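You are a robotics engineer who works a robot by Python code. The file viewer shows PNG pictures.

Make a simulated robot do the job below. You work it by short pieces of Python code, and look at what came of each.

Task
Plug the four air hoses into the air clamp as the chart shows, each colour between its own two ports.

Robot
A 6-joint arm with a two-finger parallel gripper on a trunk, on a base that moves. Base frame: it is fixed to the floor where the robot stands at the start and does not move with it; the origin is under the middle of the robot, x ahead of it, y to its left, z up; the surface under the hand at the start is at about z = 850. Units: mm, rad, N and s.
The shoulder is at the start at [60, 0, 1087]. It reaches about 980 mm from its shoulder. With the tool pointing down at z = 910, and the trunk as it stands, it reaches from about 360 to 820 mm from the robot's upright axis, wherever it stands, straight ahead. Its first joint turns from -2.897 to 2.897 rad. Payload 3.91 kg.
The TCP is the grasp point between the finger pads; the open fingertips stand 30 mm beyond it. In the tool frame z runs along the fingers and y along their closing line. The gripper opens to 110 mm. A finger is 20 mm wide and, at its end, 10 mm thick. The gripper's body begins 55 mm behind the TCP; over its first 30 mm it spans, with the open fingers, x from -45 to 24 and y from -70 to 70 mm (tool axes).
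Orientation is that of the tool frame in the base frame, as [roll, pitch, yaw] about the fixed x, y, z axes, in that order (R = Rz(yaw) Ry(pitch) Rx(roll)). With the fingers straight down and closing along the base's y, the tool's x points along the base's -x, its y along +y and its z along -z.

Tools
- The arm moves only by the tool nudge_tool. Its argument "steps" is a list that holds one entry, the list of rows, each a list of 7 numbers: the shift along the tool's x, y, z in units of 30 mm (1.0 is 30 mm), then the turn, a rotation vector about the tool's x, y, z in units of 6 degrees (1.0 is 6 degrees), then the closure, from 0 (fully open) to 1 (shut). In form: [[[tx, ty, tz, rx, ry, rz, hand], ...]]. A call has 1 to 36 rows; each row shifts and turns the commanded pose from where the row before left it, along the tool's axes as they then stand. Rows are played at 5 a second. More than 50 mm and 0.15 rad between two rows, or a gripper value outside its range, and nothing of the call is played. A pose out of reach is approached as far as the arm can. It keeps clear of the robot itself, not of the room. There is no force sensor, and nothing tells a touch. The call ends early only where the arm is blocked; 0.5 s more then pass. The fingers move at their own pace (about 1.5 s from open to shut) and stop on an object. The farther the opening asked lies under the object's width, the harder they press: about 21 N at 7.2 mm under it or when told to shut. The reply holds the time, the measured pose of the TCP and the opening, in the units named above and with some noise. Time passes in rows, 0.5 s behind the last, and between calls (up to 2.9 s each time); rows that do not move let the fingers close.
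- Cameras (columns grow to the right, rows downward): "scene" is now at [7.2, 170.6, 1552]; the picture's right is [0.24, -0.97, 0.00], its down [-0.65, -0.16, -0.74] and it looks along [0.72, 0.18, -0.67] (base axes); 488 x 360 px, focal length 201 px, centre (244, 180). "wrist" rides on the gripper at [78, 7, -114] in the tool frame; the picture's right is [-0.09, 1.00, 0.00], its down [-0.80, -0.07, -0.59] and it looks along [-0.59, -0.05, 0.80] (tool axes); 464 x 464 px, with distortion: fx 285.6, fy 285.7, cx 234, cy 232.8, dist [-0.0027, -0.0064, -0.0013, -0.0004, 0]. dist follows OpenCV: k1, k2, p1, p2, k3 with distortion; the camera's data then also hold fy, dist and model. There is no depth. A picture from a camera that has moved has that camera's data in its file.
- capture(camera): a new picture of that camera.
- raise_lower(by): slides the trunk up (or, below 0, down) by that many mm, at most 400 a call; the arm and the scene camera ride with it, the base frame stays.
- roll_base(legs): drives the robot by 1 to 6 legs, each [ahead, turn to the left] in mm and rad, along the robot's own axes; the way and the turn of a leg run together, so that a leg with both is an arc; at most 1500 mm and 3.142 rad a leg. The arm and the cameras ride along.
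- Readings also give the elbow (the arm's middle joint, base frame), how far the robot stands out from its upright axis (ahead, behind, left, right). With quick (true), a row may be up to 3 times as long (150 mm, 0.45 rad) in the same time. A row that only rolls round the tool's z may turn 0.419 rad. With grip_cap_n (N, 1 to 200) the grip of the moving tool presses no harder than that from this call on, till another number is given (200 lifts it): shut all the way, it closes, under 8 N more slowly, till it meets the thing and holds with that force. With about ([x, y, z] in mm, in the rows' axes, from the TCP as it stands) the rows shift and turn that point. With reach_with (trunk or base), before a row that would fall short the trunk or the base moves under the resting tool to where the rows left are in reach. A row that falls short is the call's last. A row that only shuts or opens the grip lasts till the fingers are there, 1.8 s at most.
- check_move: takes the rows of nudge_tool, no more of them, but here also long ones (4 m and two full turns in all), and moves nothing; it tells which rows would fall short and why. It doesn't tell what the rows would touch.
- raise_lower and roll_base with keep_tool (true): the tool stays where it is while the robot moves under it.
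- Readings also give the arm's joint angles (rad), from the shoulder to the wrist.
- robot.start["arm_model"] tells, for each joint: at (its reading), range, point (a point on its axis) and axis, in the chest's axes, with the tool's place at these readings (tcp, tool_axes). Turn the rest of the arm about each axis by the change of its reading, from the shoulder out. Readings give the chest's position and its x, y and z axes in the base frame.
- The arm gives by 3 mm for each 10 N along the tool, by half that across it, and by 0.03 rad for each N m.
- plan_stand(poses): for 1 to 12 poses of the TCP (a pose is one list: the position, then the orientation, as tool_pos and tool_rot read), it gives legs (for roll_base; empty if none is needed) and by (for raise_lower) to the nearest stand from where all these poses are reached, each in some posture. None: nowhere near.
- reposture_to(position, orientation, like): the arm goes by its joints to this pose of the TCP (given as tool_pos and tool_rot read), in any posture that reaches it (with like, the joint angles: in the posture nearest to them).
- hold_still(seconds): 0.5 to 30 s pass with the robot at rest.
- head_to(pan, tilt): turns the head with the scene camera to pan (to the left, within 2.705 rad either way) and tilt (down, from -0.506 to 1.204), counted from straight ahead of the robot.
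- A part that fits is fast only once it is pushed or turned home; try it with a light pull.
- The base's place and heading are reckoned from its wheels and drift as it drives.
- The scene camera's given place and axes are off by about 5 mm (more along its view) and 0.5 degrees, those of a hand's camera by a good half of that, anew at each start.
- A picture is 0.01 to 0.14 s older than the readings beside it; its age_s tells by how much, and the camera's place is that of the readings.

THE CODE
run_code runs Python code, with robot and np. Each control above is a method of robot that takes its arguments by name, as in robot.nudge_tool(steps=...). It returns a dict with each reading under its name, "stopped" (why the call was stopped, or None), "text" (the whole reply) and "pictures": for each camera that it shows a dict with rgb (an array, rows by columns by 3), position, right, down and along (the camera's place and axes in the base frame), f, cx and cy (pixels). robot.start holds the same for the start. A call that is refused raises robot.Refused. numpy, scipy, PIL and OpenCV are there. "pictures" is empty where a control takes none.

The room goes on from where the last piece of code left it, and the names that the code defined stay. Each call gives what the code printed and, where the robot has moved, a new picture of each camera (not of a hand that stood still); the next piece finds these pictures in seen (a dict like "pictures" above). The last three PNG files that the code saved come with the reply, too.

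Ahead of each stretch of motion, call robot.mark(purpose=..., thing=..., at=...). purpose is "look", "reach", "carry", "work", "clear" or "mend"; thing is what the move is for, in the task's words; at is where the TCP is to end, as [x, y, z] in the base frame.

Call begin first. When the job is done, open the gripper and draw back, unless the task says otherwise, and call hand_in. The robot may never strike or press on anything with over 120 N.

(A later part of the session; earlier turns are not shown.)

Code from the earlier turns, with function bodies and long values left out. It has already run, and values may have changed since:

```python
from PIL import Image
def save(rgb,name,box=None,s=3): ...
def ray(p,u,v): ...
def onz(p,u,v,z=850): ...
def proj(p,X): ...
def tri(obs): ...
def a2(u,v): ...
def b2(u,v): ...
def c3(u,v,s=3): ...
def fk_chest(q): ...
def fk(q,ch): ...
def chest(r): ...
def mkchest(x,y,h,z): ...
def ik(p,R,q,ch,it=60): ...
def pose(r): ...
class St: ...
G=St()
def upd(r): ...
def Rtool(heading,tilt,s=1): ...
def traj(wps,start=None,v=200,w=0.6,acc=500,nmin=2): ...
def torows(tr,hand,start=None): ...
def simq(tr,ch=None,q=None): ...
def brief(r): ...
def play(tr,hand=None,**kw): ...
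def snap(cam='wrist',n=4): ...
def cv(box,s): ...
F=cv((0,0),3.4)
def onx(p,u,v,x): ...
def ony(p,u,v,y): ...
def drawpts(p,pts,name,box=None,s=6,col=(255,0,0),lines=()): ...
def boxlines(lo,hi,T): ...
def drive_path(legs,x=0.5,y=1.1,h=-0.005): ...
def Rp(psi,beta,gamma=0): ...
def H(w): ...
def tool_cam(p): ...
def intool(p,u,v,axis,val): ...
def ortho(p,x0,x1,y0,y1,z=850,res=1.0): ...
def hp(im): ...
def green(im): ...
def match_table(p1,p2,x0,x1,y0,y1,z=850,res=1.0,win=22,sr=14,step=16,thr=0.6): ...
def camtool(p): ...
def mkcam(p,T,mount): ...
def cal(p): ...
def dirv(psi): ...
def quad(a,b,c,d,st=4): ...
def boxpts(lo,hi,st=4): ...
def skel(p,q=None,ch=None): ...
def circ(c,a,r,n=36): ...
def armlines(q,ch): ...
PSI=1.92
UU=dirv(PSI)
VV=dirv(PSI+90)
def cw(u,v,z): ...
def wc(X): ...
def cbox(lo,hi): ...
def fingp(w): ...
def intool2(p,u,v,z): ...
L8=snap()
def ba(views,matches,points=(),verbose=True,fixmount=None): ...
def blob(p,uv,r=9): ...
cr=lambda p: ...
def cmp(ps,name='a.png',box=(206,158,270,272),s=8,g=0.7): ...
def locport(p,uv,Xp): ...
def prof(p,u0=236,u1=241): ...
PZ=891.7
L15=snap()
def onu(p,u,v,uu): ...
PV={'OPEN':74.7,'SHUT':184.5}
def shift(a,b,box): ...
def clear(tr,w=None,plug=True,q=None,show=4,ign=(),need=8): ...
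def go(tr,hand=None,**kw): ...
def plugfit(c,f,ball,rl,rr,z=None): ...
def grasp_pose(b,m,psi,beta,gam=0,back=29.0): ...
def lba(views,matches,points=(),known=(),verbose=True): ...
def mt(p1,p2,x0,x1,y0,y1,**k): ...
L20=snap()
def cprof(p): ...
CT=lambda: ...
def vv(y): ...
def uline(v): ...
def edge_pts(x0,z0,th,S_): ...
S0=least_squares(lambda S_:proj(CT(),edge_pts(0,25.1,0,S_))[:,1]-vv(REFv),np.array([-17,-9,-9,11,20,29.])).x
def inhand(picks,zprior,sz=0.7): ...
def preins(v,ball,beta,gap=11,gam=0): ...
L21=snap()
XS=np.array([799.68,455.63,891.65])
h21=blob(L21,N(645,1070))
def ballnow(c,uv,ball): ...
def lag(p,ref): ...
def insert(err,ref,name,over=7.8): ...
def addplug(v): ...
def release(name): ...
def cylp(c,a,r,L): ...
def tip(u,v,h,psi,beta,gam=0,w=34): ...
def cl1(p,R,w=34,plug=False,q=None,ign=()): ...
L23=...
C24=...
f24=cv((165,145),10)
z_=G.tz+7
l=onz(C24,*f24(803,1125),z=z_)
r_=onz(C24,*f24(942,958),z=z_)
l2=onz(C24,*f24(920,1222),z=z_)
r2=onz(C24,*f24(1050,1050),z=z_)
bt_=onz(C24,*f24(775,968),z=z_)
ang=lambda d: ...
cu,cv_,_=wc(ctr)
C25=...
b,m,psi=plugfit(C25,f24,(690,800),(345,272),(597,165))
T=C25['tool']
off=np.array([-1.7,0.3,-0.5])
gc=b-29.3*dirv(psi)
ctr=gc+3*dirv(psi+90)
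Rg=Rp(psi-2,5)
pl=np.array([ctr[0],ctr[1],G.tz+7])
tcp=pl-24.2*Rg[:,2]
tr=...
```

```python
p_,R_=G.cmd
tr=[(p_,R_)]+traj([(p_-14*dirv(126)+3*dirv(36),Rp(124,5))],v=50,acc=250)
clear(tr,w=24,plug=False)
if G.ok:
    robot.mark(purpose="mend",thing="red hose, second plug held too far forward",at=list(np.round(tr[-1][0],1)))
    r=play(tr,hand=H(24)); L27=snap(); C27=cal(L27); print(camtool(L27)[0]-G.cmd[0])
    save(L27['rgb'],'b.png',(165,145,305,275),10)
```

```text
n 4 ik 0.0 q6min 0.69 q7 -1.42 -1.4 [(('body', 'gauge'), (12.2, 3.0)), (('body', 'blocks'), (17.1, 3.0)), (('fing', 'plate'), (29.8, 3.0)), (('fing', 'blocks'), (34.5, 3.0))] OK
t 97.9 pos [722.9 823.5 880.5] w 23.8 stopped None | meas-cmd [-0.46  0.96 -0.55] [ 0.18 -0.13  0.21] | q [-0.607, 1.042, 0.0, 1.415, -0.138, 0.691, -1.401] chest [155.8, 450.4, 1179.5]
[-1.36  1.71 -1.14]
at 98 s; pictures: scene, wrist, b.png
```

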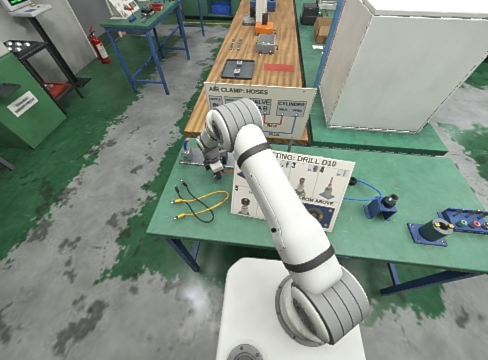

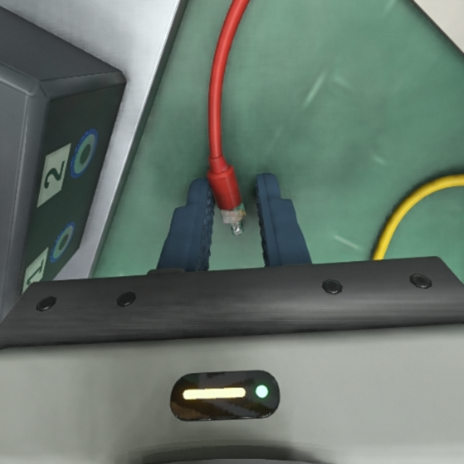

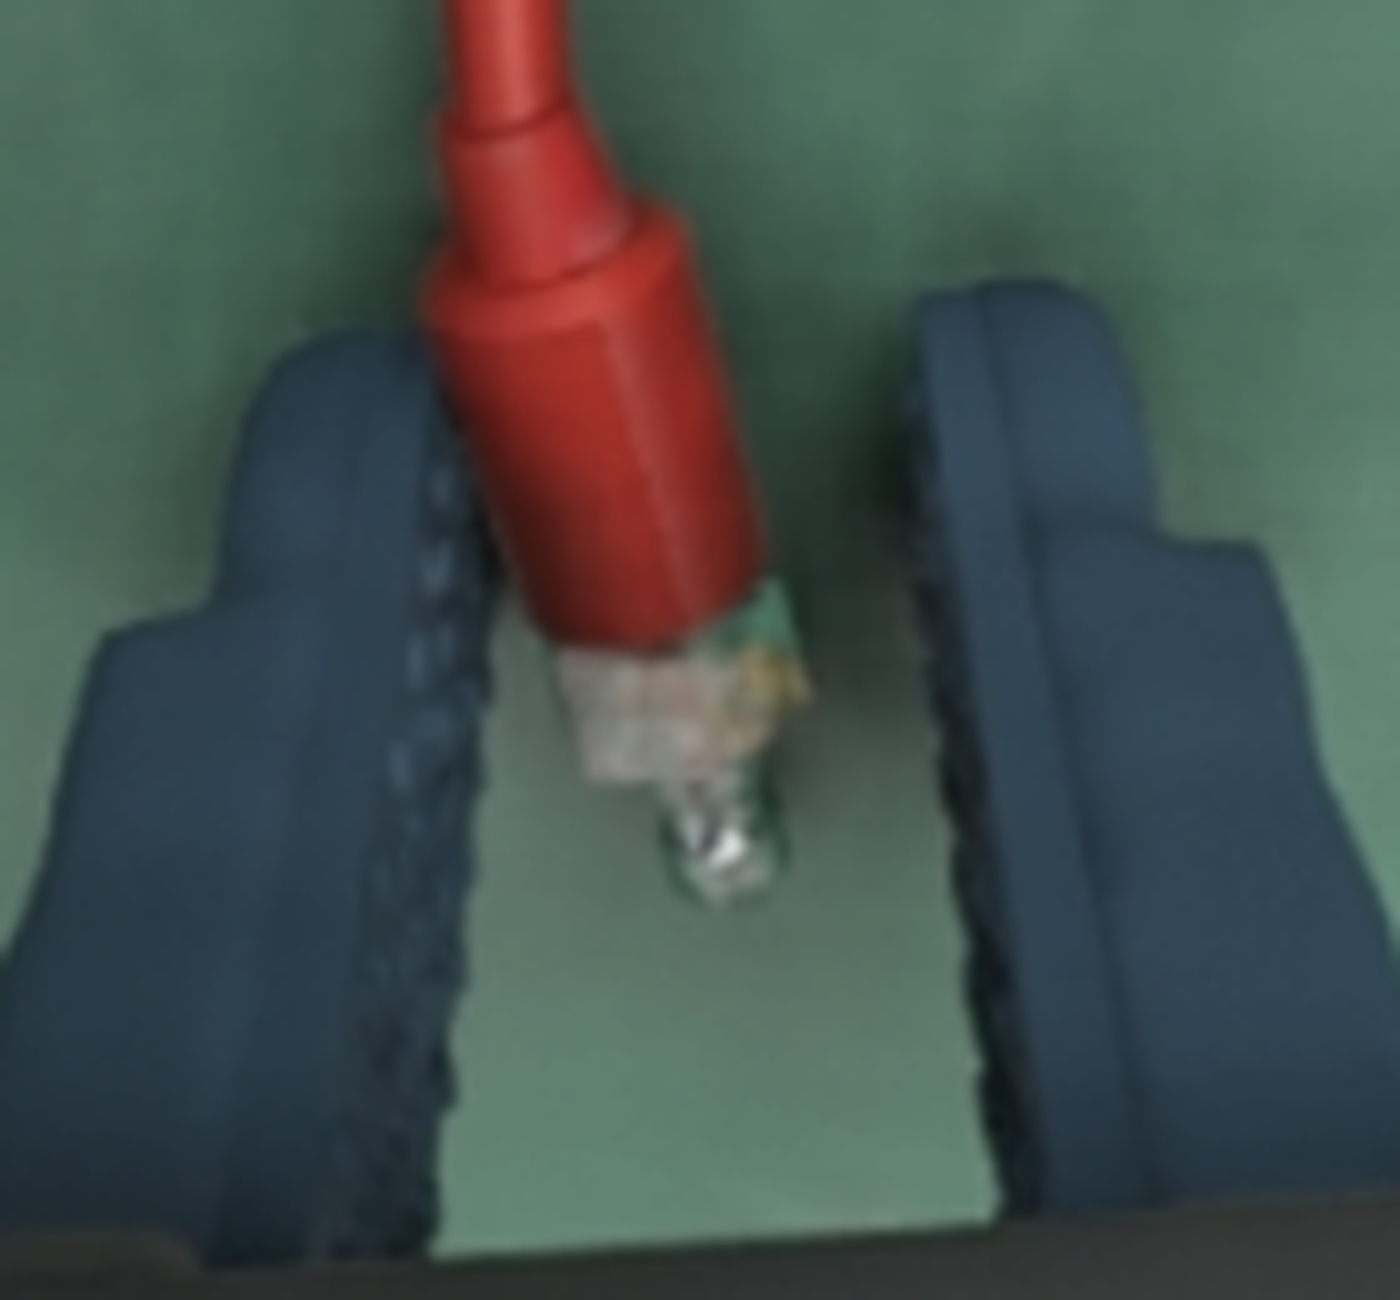

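```python
b,m,psi=plugfit(C27,f24,(725,848),(422,305),(682,218)); T=C27['tool']; print('rear in tool',T[1].T@(m-T[0]),'ball',T[1].T@(b-T[0]))
p_,R_=G.cmd; tp_=p_+29.2*R_[:,2]
Rn=Rp(113,5); tn=tp_+np.array([1.0,-14,0])
tr=traj([(tn-29.2*Rn[:,2],Rn)],v=90,acc=500)
clear(tr,w=24,plug=False)
if G.ok:
    r=play(tr); L28=snap(); C28=cal(L28); print(camtool(L28)[0]-G.cmd[0])
    save(L28['rgb'],'b.png',(165,145,305,275),10)
```

```text
ball [711.57 839.51 856.44] rear [736.76 813.46 856.44] len 36.24 dia 14.31 psi 134.0
rear in tool [15.09 -6.03 24.92] ball [-20.48   0.13  21.75]
n 3 ik 0.0 q6min 0.7 q7 -1.36 -1.23 [(('body', 'gauge'), (9.1, 1.5)), (('body', 'blocks'), (15.7, 2.0)), (('fing', 'plate'), (28.4, 2.0)), (('fing', 'blocks'), (33.0, 2.0))] OK
t 98.8 pos [723.1 809.1 881.3] w 23.8 stopped None | meas-cmd [-1.69  0.33  0.25] [ 0.06 -0.26  0.27] | q [-0.586, 1.031, 0.0, 1.438, -0.134, 0.693, -1.23] chest [155.8, 450.5, 1179.5]
[-0.73  1.52 -1.86]
at 99 s; pictures: scene, wrist, b.png
```

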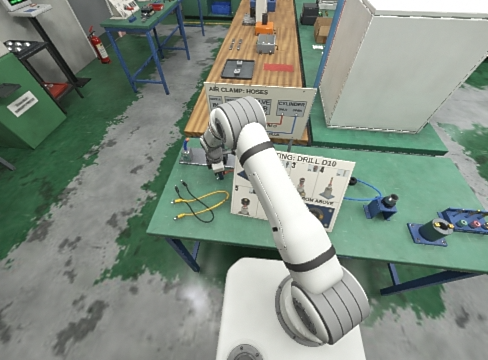

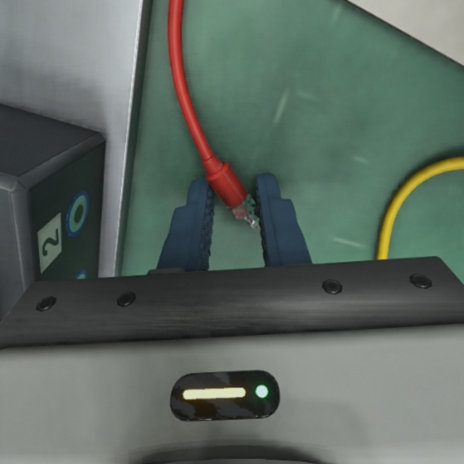

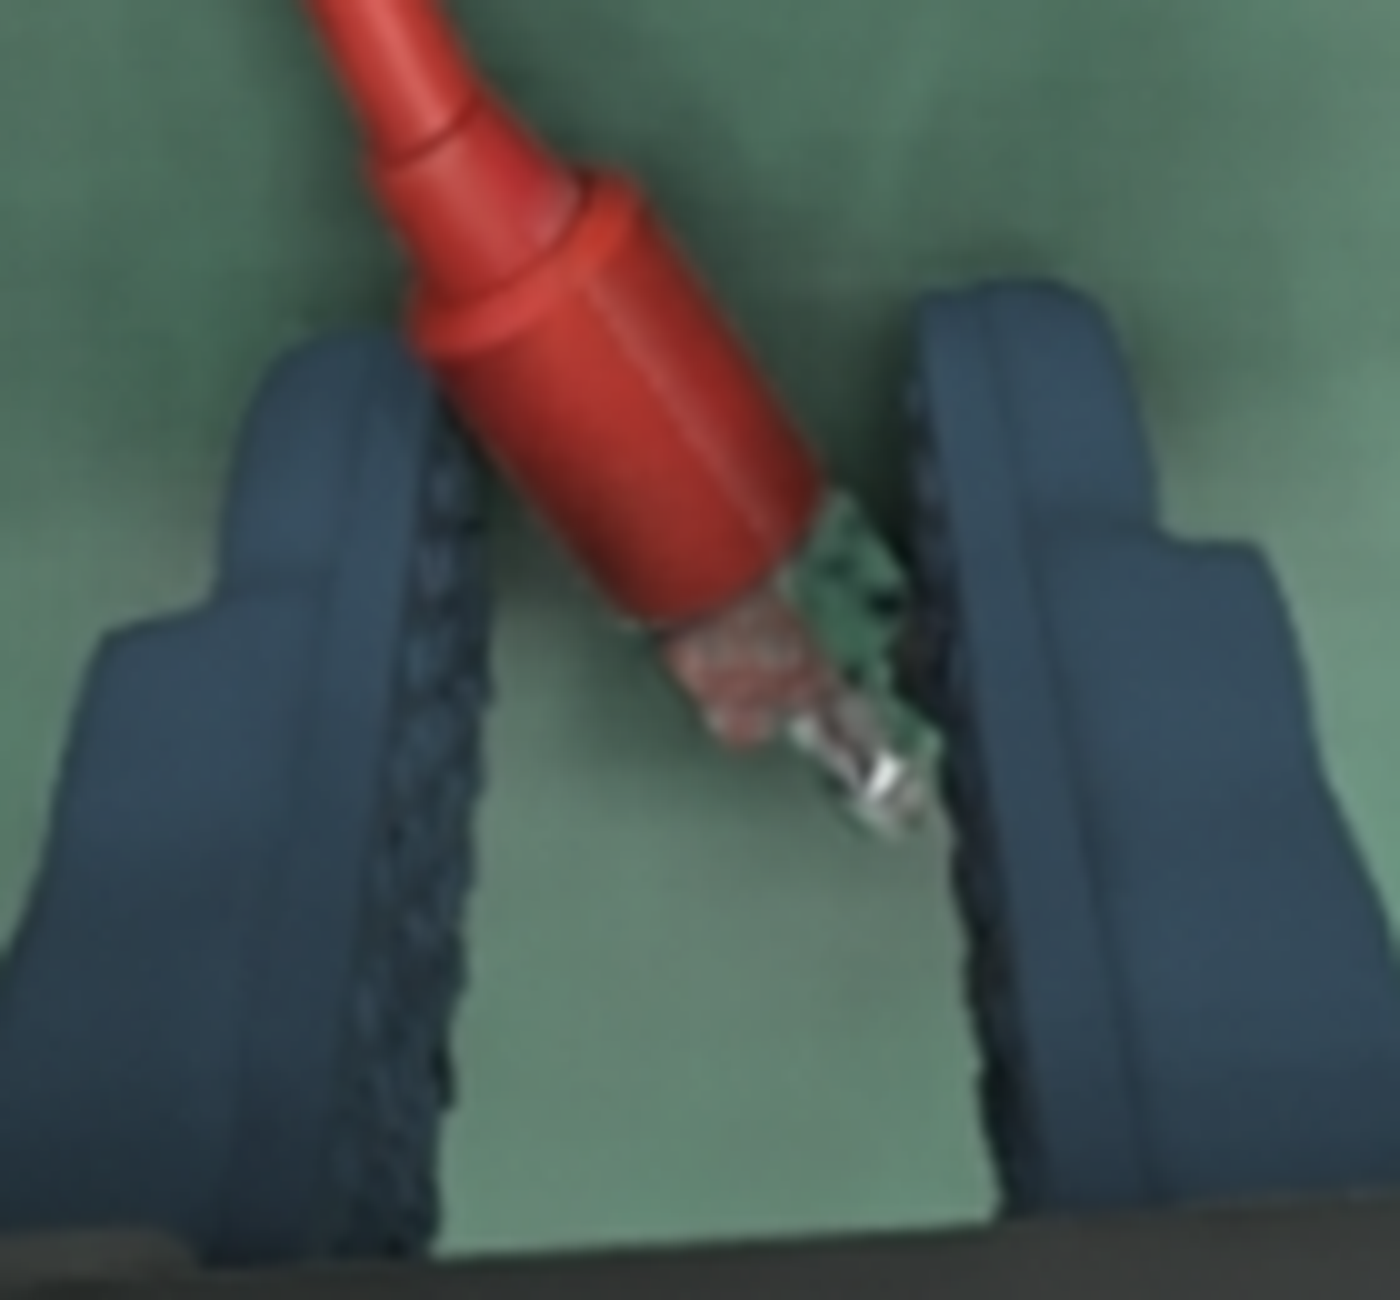

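```python
for beta in (0,2,4):
    bl=np.array([-26,0,24.5]); print(beta,cl1(*preins(PV['B'],bl,beta),w=13.5),cl1(*preins(PV['B'],bl,beta,gap=-10.6),w=13.5))
p_,R_=G.cmd; tp_=p_+29.2*R_[:,2]
Rn=Rp(117,3); tn=tp_+np.array([-2.0,0,-0.3])
tr=traj([(tn-29.2*Rn[:,2],Rn)],v=60,acc=300); clear(tr,w=24,plug=False)
if G.ok:
    tr=tr+[tr[-1]]
    r=play(tr,hand=[G.hand]*(len(tr)-1)+[1.0])
    L29=snap(); print(camtool(L29)[0]-G.cmd[0])
    cmp([L8,L29],box=(212,145,260,254),s=10)
```

```text
0 [(11.2, 'cam', 'card'), (12.8, 'cam', 'rib'), (27.3, 'fing', 'blocks'), (31.6, 'fing', 'plate')] [(5.7, 'fing', 'blocks'), (20.5, 'cam', 'rib'), (24.7, 'fing', 'plate'), (24.7, 'fing', 'silencer')]
2 [(12.8, 'cam', 'rib'), (13.6, 'cam', 'card'), (26.4, 'fing', 'blocks'), (32.2, 'fing', 'plate')] [(4.9, 'fing', 'blocks'), (22.9, 'fing', 'silencer'), (25.3, 'fing', 'plate'), (25.9, 'cam', 'rib')]
4 [(15.2, 'cam', 'rib'), (16.3, 'cam', 'card'), (25.3, 'fing', 'blocks'), (32.7, 'fing', 'plate')] [(3.9, 'fing', 'blocks'), (21.1, 'fing', 'silencer'), (25.9, 'fing', 'plate'), (28.6, 'body', 'silencer')]
n 2 ik 0.0 q6min 0.67 q7 -1.35 -1.29 [(('body', 'gauge'), (9.9, 0.0)), (('body', 'blocks'), (16.1, 0.0)), (('fing', 'plate'), (29.1, 0.0)), (('fing', 'blocks'), (34.0, 0.0))] OK
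t 100.3 pos [721.3 809.2 882. ] w 13.8 stopped None | meas-cmd [-1.79  1.41  1.18] [-0.13  0.04  0.03] | q [-0.576, 1.026, 0.0, 1.449, -0.086, 0.675, -1.346] chest [155.8, 450.5, 1179.5]
[-1.82  1.42 -0.53]
at 100 s; pictures: scene, wrist, a.png
```

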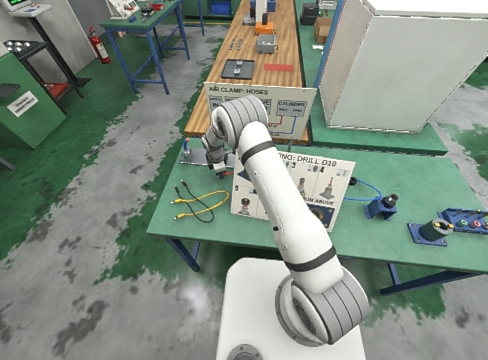

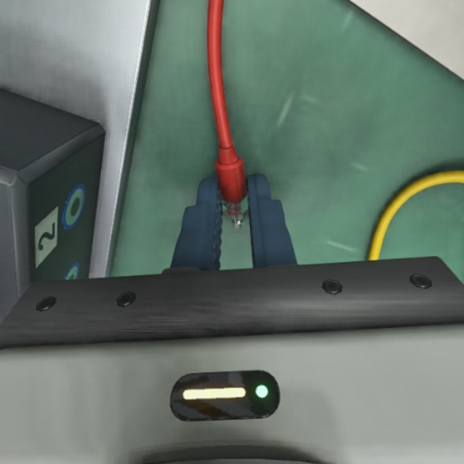

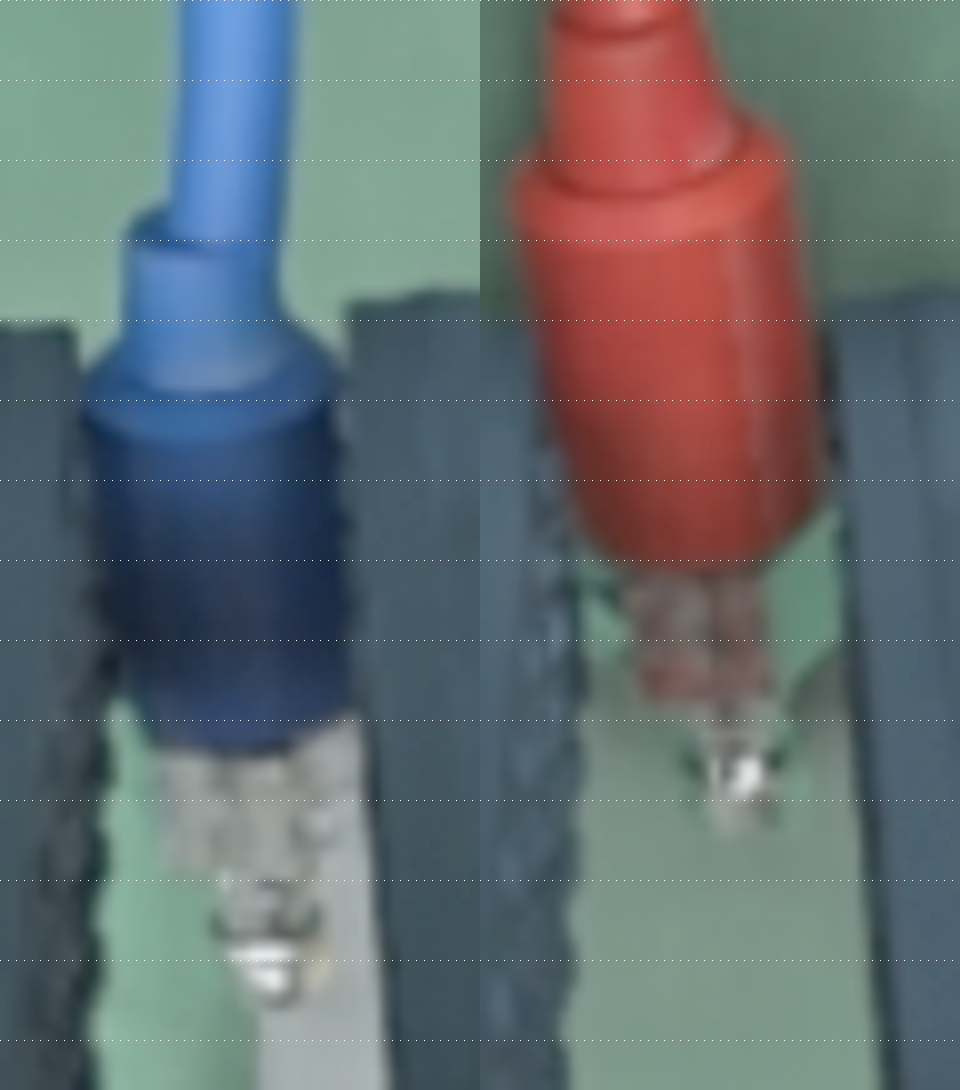

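```python
ball,hexf,th=inhand([-134,28,77,402,530,665],24.3)
c=cal(L29); f29=cv((212,145),10)
print('ball y',intool(c,*f29(738-480,775),2,ball[2]),'rear',intool(c,*f29(650-480,165),2,24.5))
pre,Ri=preins(PV['B'],ball,max(-th,0),gap=13); pre=pre+[1.3,-0.8,0.6]
tr=traj([(cw(-56,528,905),Rp(108,4)),(cw(-36,465,928),Rp(80,6)),(cw(-29,395,930),Rp(52,5)),(cw(-27,348,923),Rp(20,3)),(pre,Ri)],v=120,acc=300)
clear(tr,show=7,plug=False);
```

```text
x0 11.78 z0 24.32 nose-down in tool 4.5 deg ball [-18.76   0.    26.74] hex [-8.18  0.   25.9 ] res [ 0.92 -1.23 -0.79  1.74 -1.01 -0.19  0.03]
ball y [-18.8    0.49  26.74] rear [20.08 -0.93 24.5 ]
n 19 ik 0.0 q6min 0.59 q7 -1.32 0.22 [(('body', 'gauge'), (11.2, 0.0)), (('cam', 'card'), (11.9, 14.5)), (('fing', 'blocks'), (12.6, 9.0)), (('cam', 'rib'), (13.8, 18.0)), (('body', 'blocks'), (21.3, 0.0)), (('fore', 'card'), (28.4, 5.5)), (('fing', 'silencer'), (30.3, 9.5))] OK
at 100 s; pictures: none, as the robot has not moved
```

```python
ball=np.array([-18.3,0.4,25.0])
pre,Ri=preins(PV['B'],ball,0,gap=12); pre=pre+[1.3,-0.8,0.6]
tr=traj([(cw(-56,528,905),Rp(108,4)),(cw(-36,465,928),Rp(80,6)),(cw(-29,395,930),Rp(52,5)),(cw(-27,348,923),Rp(20,3)),(pre,Ri)],v=120,acc=300)
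robot.mark(purpose="carry",thing="red hose to the valve's B port",at=list(np.round(pre,1)))
r=go(tr,plug=False)
robot.capture(camera='wrist'); L30=snap(); C30=cal(L30); print(camtool(L30)[0]-G.cmd[0])
drawpts(C30,[cw(7.4,PV['B'],PZ)],'a.png',(200,140,280,275),10); save(L30['rgb'],'b.png',(0,0,464,280),3.4)
```

```text
n 19 ik 0.0 q6min 0.59 q7 -1.32 0.22 [(('body', 'gauge'), (11.2, 0.0)), (('cam', 'card'), (12.0, 14.5)), (('fing', 'blocks'), (12.6, 9.0)), (('cam', 'rib'), (14.2, 18.0))] OK
t 104.5 pos [764.2 596.6 917.1] w 13.7 stopped None | meas-cmd [-1.47  2.39 -0.2 ] [-0.15  0.05 -0.05] | q [-0.199, 0.864, 0.0, 1.686, -0.002, 0.59, 0.222] chest [156.0, 450.5, 1179.5]
[-1.76  0.48 -0.81]
at 105 s; pictures: scene, wrist, a.png, b.png
```

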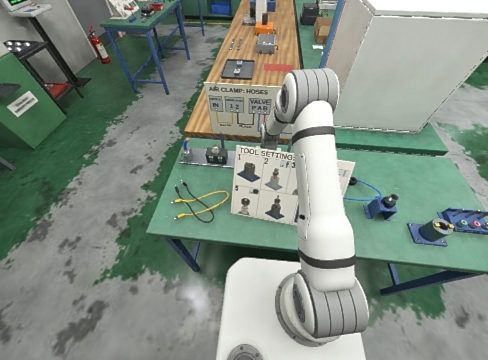

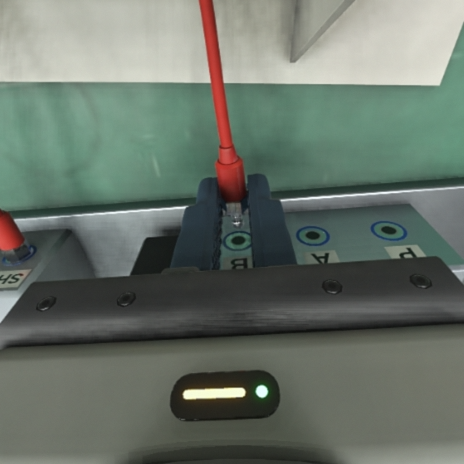

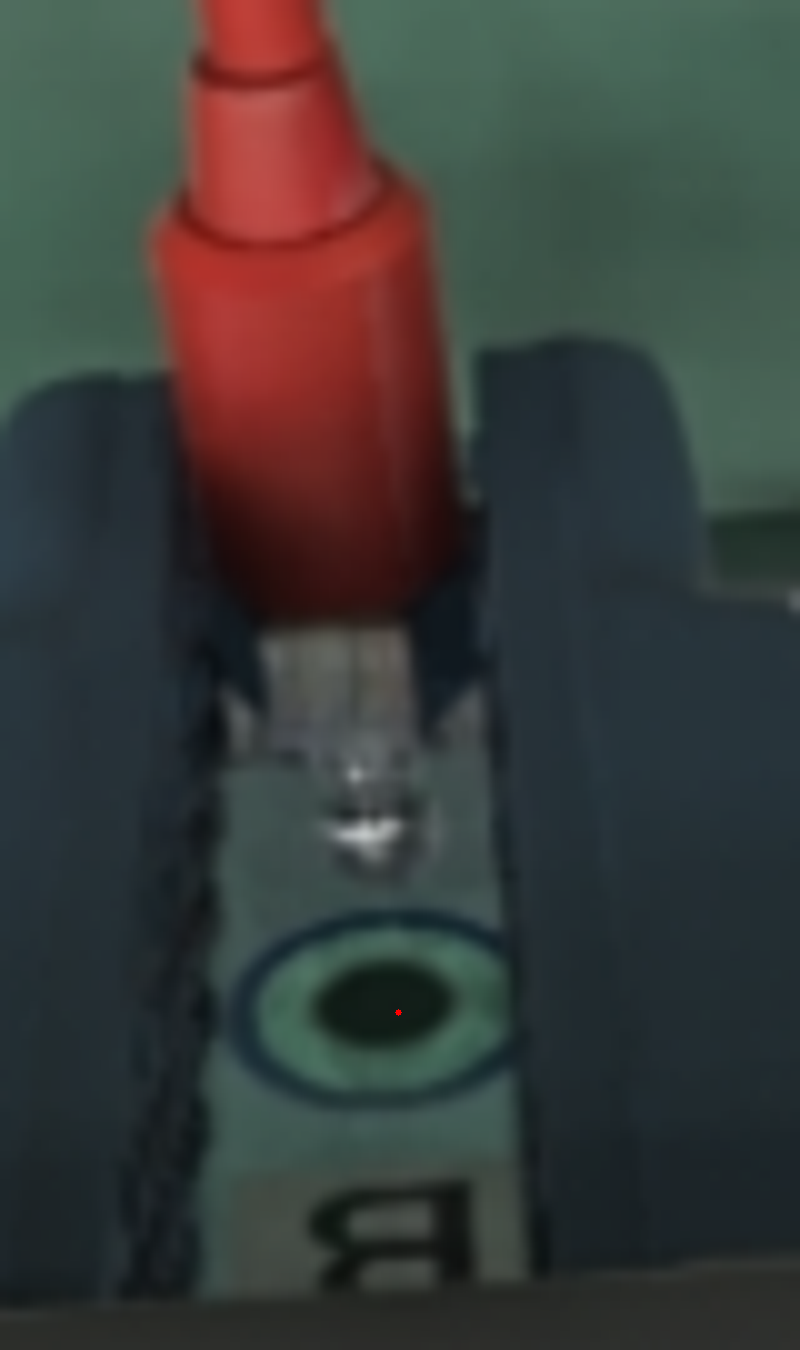

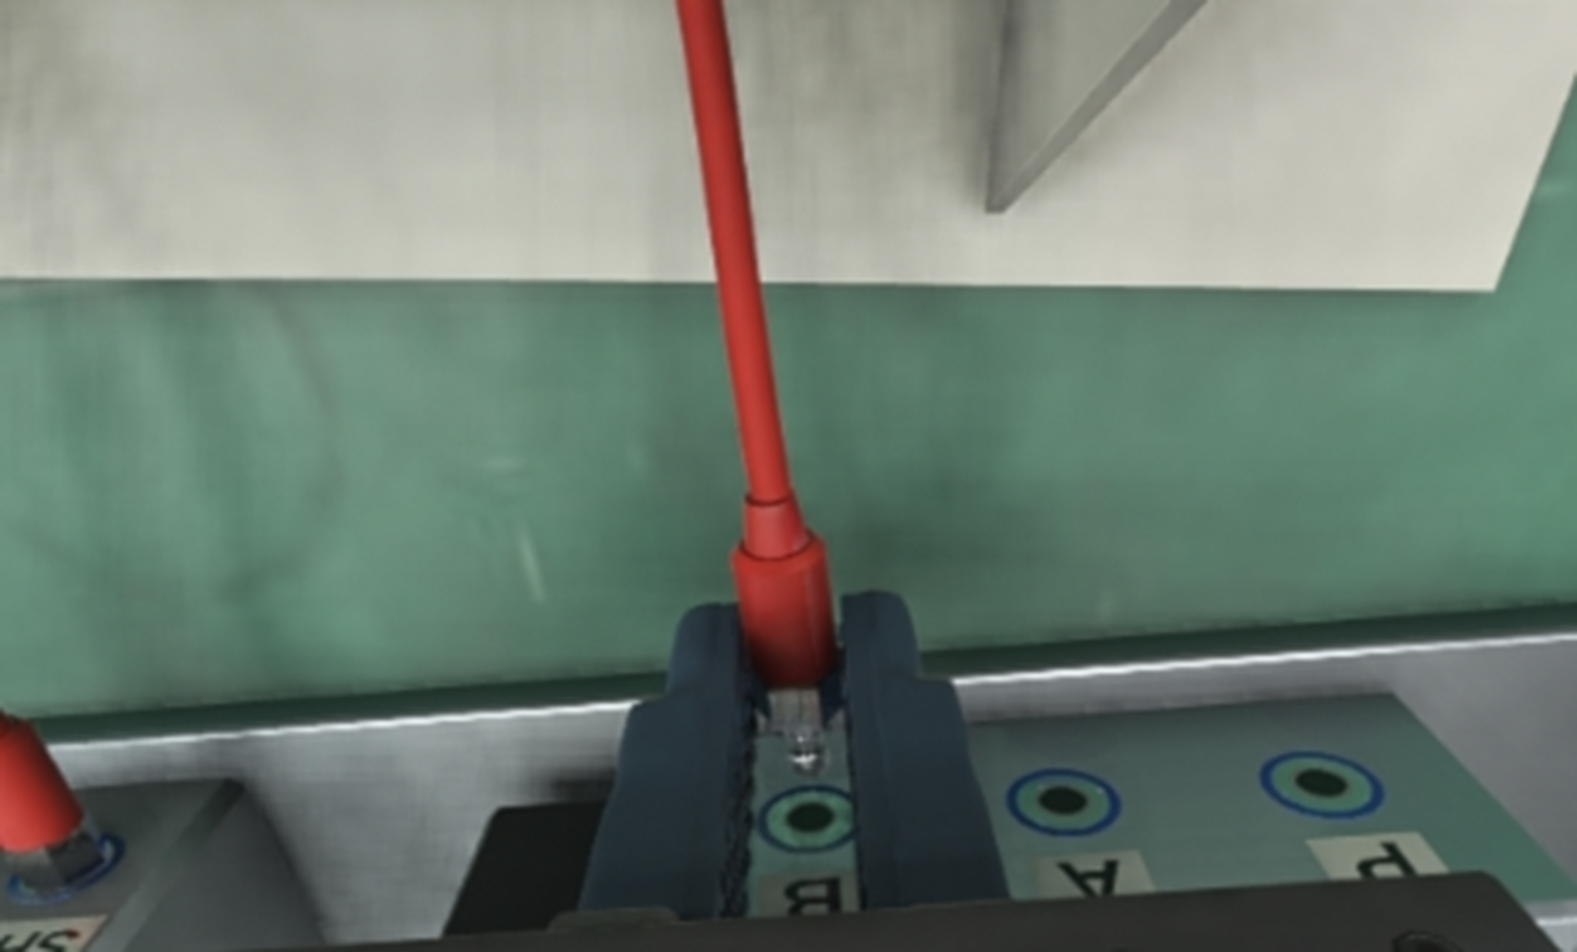

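```python
def plug_lines(x0,z0,th,y0=0,yaw=0):
    th=np.radians(th); yaw=np.radians(yaw); ax=np.array([-np.cos(th)*np.cos(yaw),np.sin(yaw),np.sin(th)]); o=np.array([x0,y0,z0])
    L=[circ(o+s*ax,ax,r) for s,r in zip(S0[:5],[3.9,4.9,6.8,6.8,6.3])]
    b=o+S0[5]*ax; L.append(circ(b,b-CT()['position'],3.5)); return L
def over(p,pars,box=(212,140,260,254),s=10):
    c=mkcam(p,(np.zeros(3),np.eye(3)),G.mount); c['rgb']=(255*(p['rgb']/255.)**0.65).astype(np.uint8)
    drawpts(c,[],'t.png',box,s,col=(255,255,0),lines=plug_lines(*pars) if pars else []); return np.array(Image.open('t.png'))
pk=[84-220,247-220,292-220,622-220,750-220,885-220]
for zp in (24.3,22,20): inhand(pk,zp,0.1)
Image.fromarray(np.hstack([over(L8,(0,25.1,0)),over(L20,(0.06,23.5,-2.2)),over(L30,None)])).save('a.png')
Image.fromarray(np.hstack([over(L30,(11.8,24.3,4.5,-0.5,2)),over(L30,(13,22,5.8,-0.5,2)),over(L30,(14,20,7,-0.5,2))])).save('b.png')
import os; os.remove('t.png')
```

```text
x0 11.84 z0 24.30 nose-down in tool 4.3 deg ball [-18.71   0.    26.58] hex [-8.13  0.   25.79] res [ 0.85 -1.52 -0.03  1.45 -1.07  0.04  0.  ]
x0 13.05 z0 22.01 nose-down in tool 5.7 deg ball [-17.43   0.    25.03] hex [-6.87  0.   23.98] res [ 0.18 -1.56  0.3   2.1  -0.76 -0.6   0.07]
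x0 14.10 z0 20.01 nose-down in tool 6.8 deg ball [-16.31   0.    23.66] hex [-5.78  0.   22.4 ] res [-0.39 -1.58  0.59  2.65 -0.5  -1.17  0.12]
at 105 s; pictures: a.png, b.png
```

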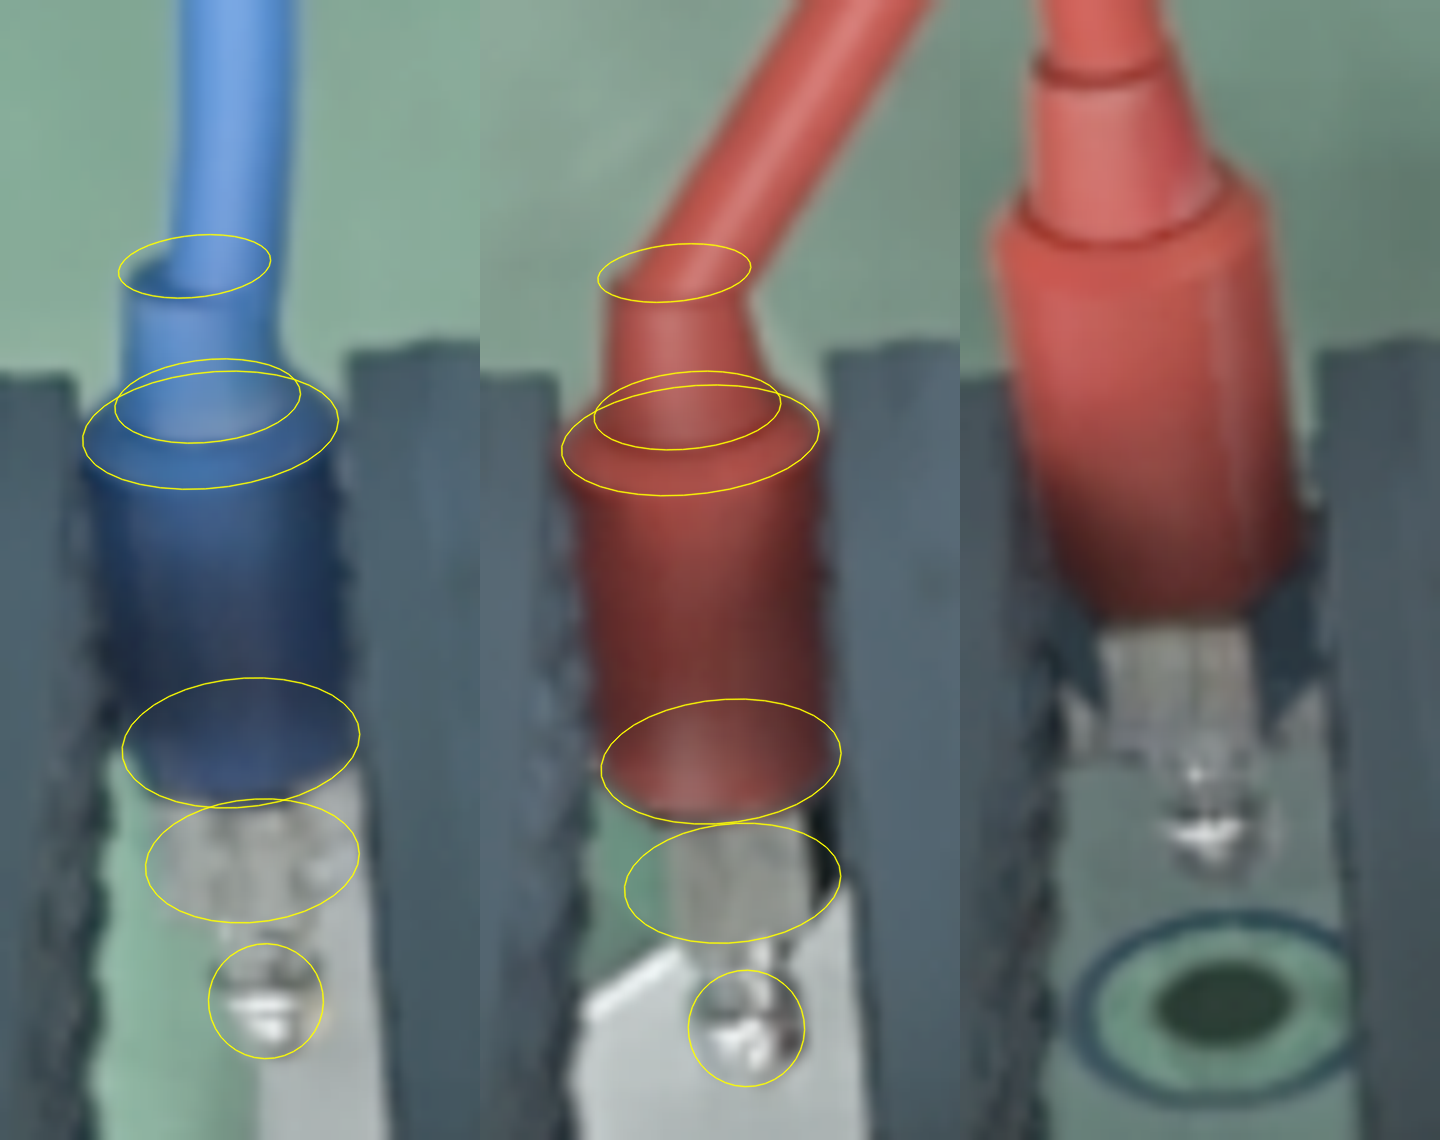

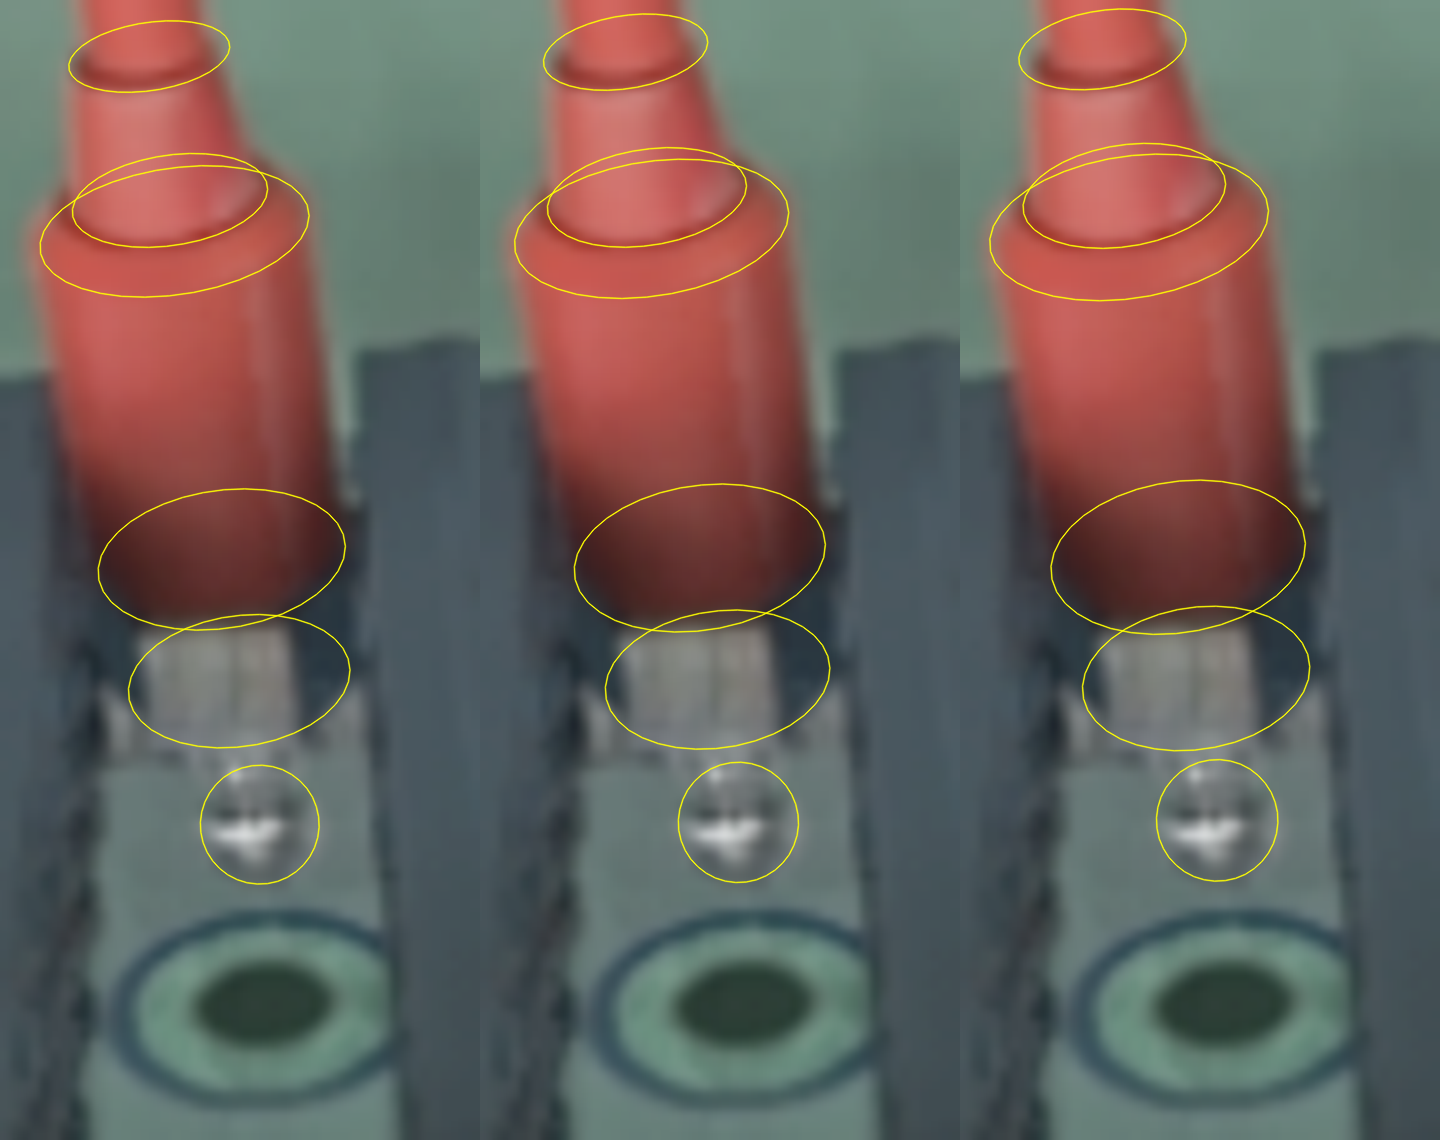

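```python
f30=cv((200,140),10)
hB=blob(L30,f30(385,1005))[0]; hA=blob(L30,F(1063,799),10)[0]; hP=blob(L30,F(1321,783),11)[0]
i15,i20,i21,i23,i30=[p['id'] for p in (L15,L20,L21,L23,L30)]
f23=cv((100,0),5)
pts=[[(i30,hB),(i20,blob(L20,F(1206,659),10)[0]),(i15,blob(L15,F(66,805),7)[0])],
     [(i30,hA),(i20,blob(L20,F(1480,487),11)[0]),(i15,blob(L15,F(251,793),7)[0]),(i23,blob(L23,(90,87.5),9)[0])],
     [(i30,hP),(i15,blob(L15,F(443,779),7)[0]),(i23,blob(L23,f23(163,900),10)[0])],
     [(i30,F(1495,291)),(i15,F(538,419))]]
ms=[mt(L21,L30,705,800,440,620),mt(L20,L30,705,800,440,640),mt(L20,L21,700,800,380,620)]
cs,Xq=lba([L15,L20,L21,L23,L30],ms,pts,known=[(i21,XS,h21[0])])
XB,XA,XP=Xq[:3]
c30=cs[i30]; T=c30['tool']; ball=np.array([-17.2,0,24.7]); bt=ballnow(c30,f30(372,822),ball)
err=wc(XB)-wc(T[0]+T[1]@bt); print('ball in tool',bt,'port - ball',err)
```

```text
matches 26 39 25
matches 24 39 6
matches 24 26 6
17 [-0.85  0.12 -0.26] [ 0.01  0.04 -0.01] vs cmd [-1.22  0.12 -1.27] [ 0.11 -0.08  0.01]
24 [-0.02 -0.16 -0.56] [-0.   -0.    0.08] vs cmd [-1.74  0.74 -0.2 ] [-0.15 -0.09  0.21]
26 [-0.41 -0.43 -0.23] [ 0.02  0.01 -0.16] vs cmd [-0.82  0.78 -0.33] [-0.15 -0.2  -0.07]
32 [ 0.15 -0.33  0.75] [-0.03 -0.01  0.02] vs cmd [-2.04  1.01 -1.55] [ 0.11 -0.15 -0.08]
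39 [ 0.54  0.36 -0.19] [ 0.   -0.01  0.01] vs cmd [-1.22  0.84 -1.  ] [-0.08 -0.08  0.04]
pt 0 [795.73 595.94 890.71] [  7.82 324.86 890.71] [[0.0, -0.1], [0.0, 0.1], [-0.0, 0.1]]
pt 1 [794.11 641.1  890.86] [  7.72 370.05 890.86] [[0.2, -0.1], [-0.1, -0.0], [0.1, -0.1], [-0.2, -0.1]]
pt 2 [792.69 685.84 890.96] [  7.79 414.81 890.96] [[-0.1, 0.1], [-0.1, 0.0], [0.2, 0.1]]
pt 3 [722.38 712.28 852.07] [-61.59 443.59 852.07] [[-0.0, 0.1], [-0.0, -0.1]]
ball in tool [-17.2    0.24  24.7 ] port - ball [14.06 -0.38 -0.9 ]
at 105 s; pictures: none, as the robot has not moved
```

```python
p_,R_=G.cmd; bw=p_+R_@bt+err[1]*VV+np.array([0,0,err[2]])
Ri=Rp(PSI-1.0,-4.5); at=lambda d:(bw+d*UU-Ri@bt,Ri)
tr=traj([at(5),at(20.3)],v=25,acc=100); clear(tr,plug=False,show=6,ign=[('fing','blocks'),('fing','plate')])
if G.ok:
    robot.mark(purpose="work",thing="red hose into the valve's B port",at=list(np.round(at(20.3)[0],1)))
    r=play(tr); L31=snap(); print('lag',lag(L31,T[0]-L30['cmd'][0]))
    cmp([L30,L31],box=(206,140,270,262),s=9)
```

```text
n 6 ik 0.0 q6min 0.49 q7 0.23 0.27 [(('cam', 'rib'), (11.8, 2.0)), (('cam', 'card'), (17.5, 0.0)), (('fing', 'silencer'), (19.8, 5.0)), (('fore', 'card'), (29.2, 1.0)), (('body', 'silencer'), (30.1, 5.0)), (('wrist', 'card'), (35.1, 1.0))] OK
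t 106.0 pos [779.8 596.7 915.3] w 13.6 stopped None | meas-cmd [-4.28  1.91  0.33] [-0.21  0.14 -0.04] | q [-0.201, 0.873, 0.0, 1.682, -0.047, 0.513, 0.279] chest [155.6, 450.7, 1178.3]
lag 2.7517788380252353
at 106 s; pictures: scene, wrist, a.png
```

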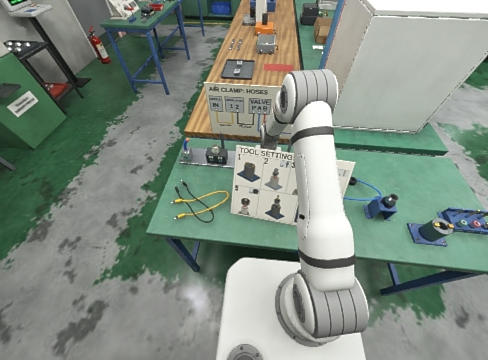

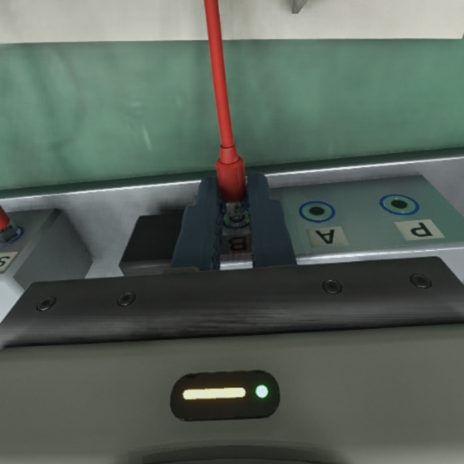

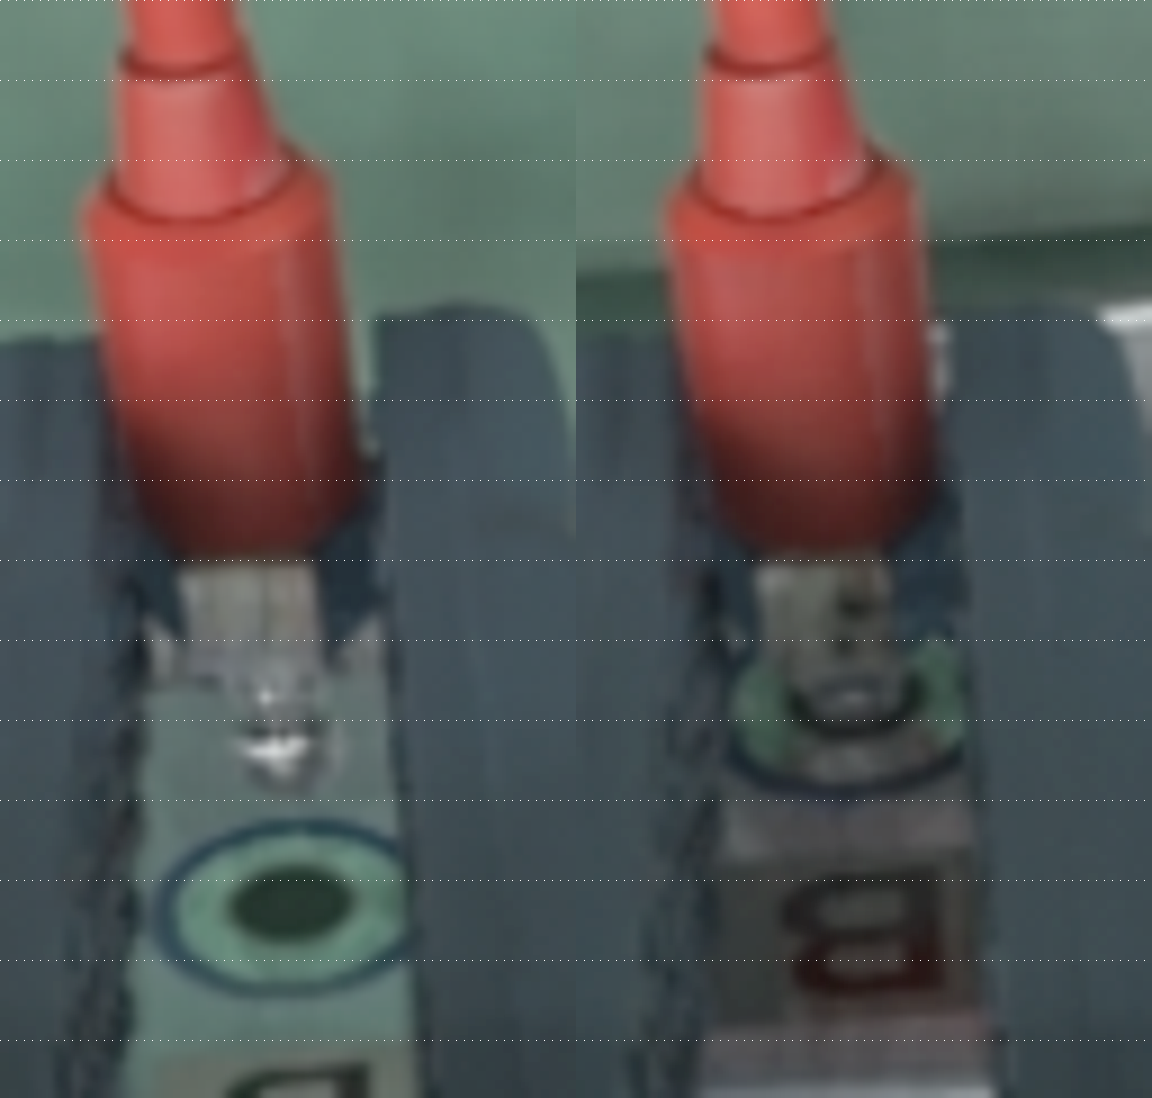

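```python
tr=traj([at(23.0)],v=20,acc=100); tr+=[tr[-1]]+traj([at(19.6)],start=tr[-1],v=25,acc=100); n1=len(tr)
hexw=bw+(19.4-10.6)*UU            # collar's front, in aim coordinates
Rg=Rp(PSI,2); pg=hexw-Rg@np.array([-20.0,0.2,24.0])
tr+=[tr[-1]]+traj([(pg,Rg)],start=tr[-1],v=40,acc=150)
clear(tr,w=21,plug=False,show=6,ign=[('fing','blocks'),('fing','plate')])
if G.ok:
    robot.mark(purpose="mend",thing="red hose in B, grip farther back",at=list(np.round(pg,1)))
    r=play(tr,hand=[1.0]*n1+[H(21)]*(len(tr)-n1)); L32=snap(); print(camtool(L32)[0]-G.cmd[0])
    cmp([L31,L32],box=(206,140,270,262),s=9)
```

```text
n 9 ik 0.0 q6min 0.52 q7 0.2 0.26 [(('cam', 'rib'), (14.5, 4.0)), (('fing', 'silencer'), (17.1, 2.0)), (('cam', 'card'), (26.1, 8.0)), (('body', 'silencer'), (29.4, 2.0)), (('wrist', 'silencer'), (36.4, 1.0)), (('fore', 'card'), (38.8, 5.0))] OK
t 108.5 pos [770.9 595.9 918.5] w 20.7 stopped None | meas-cmd [-1.63  1.79  2.12] [-0.2  -0.23  0.13] | q [-0.195, 0.887, 0.0, 1.635, 0.003, 0.651, 0.213] chest [155.9, 450.8, 1178.3]
[-1.65  1.18  0.61]
at 108 s; pictures: scene, wrist, a.png
```

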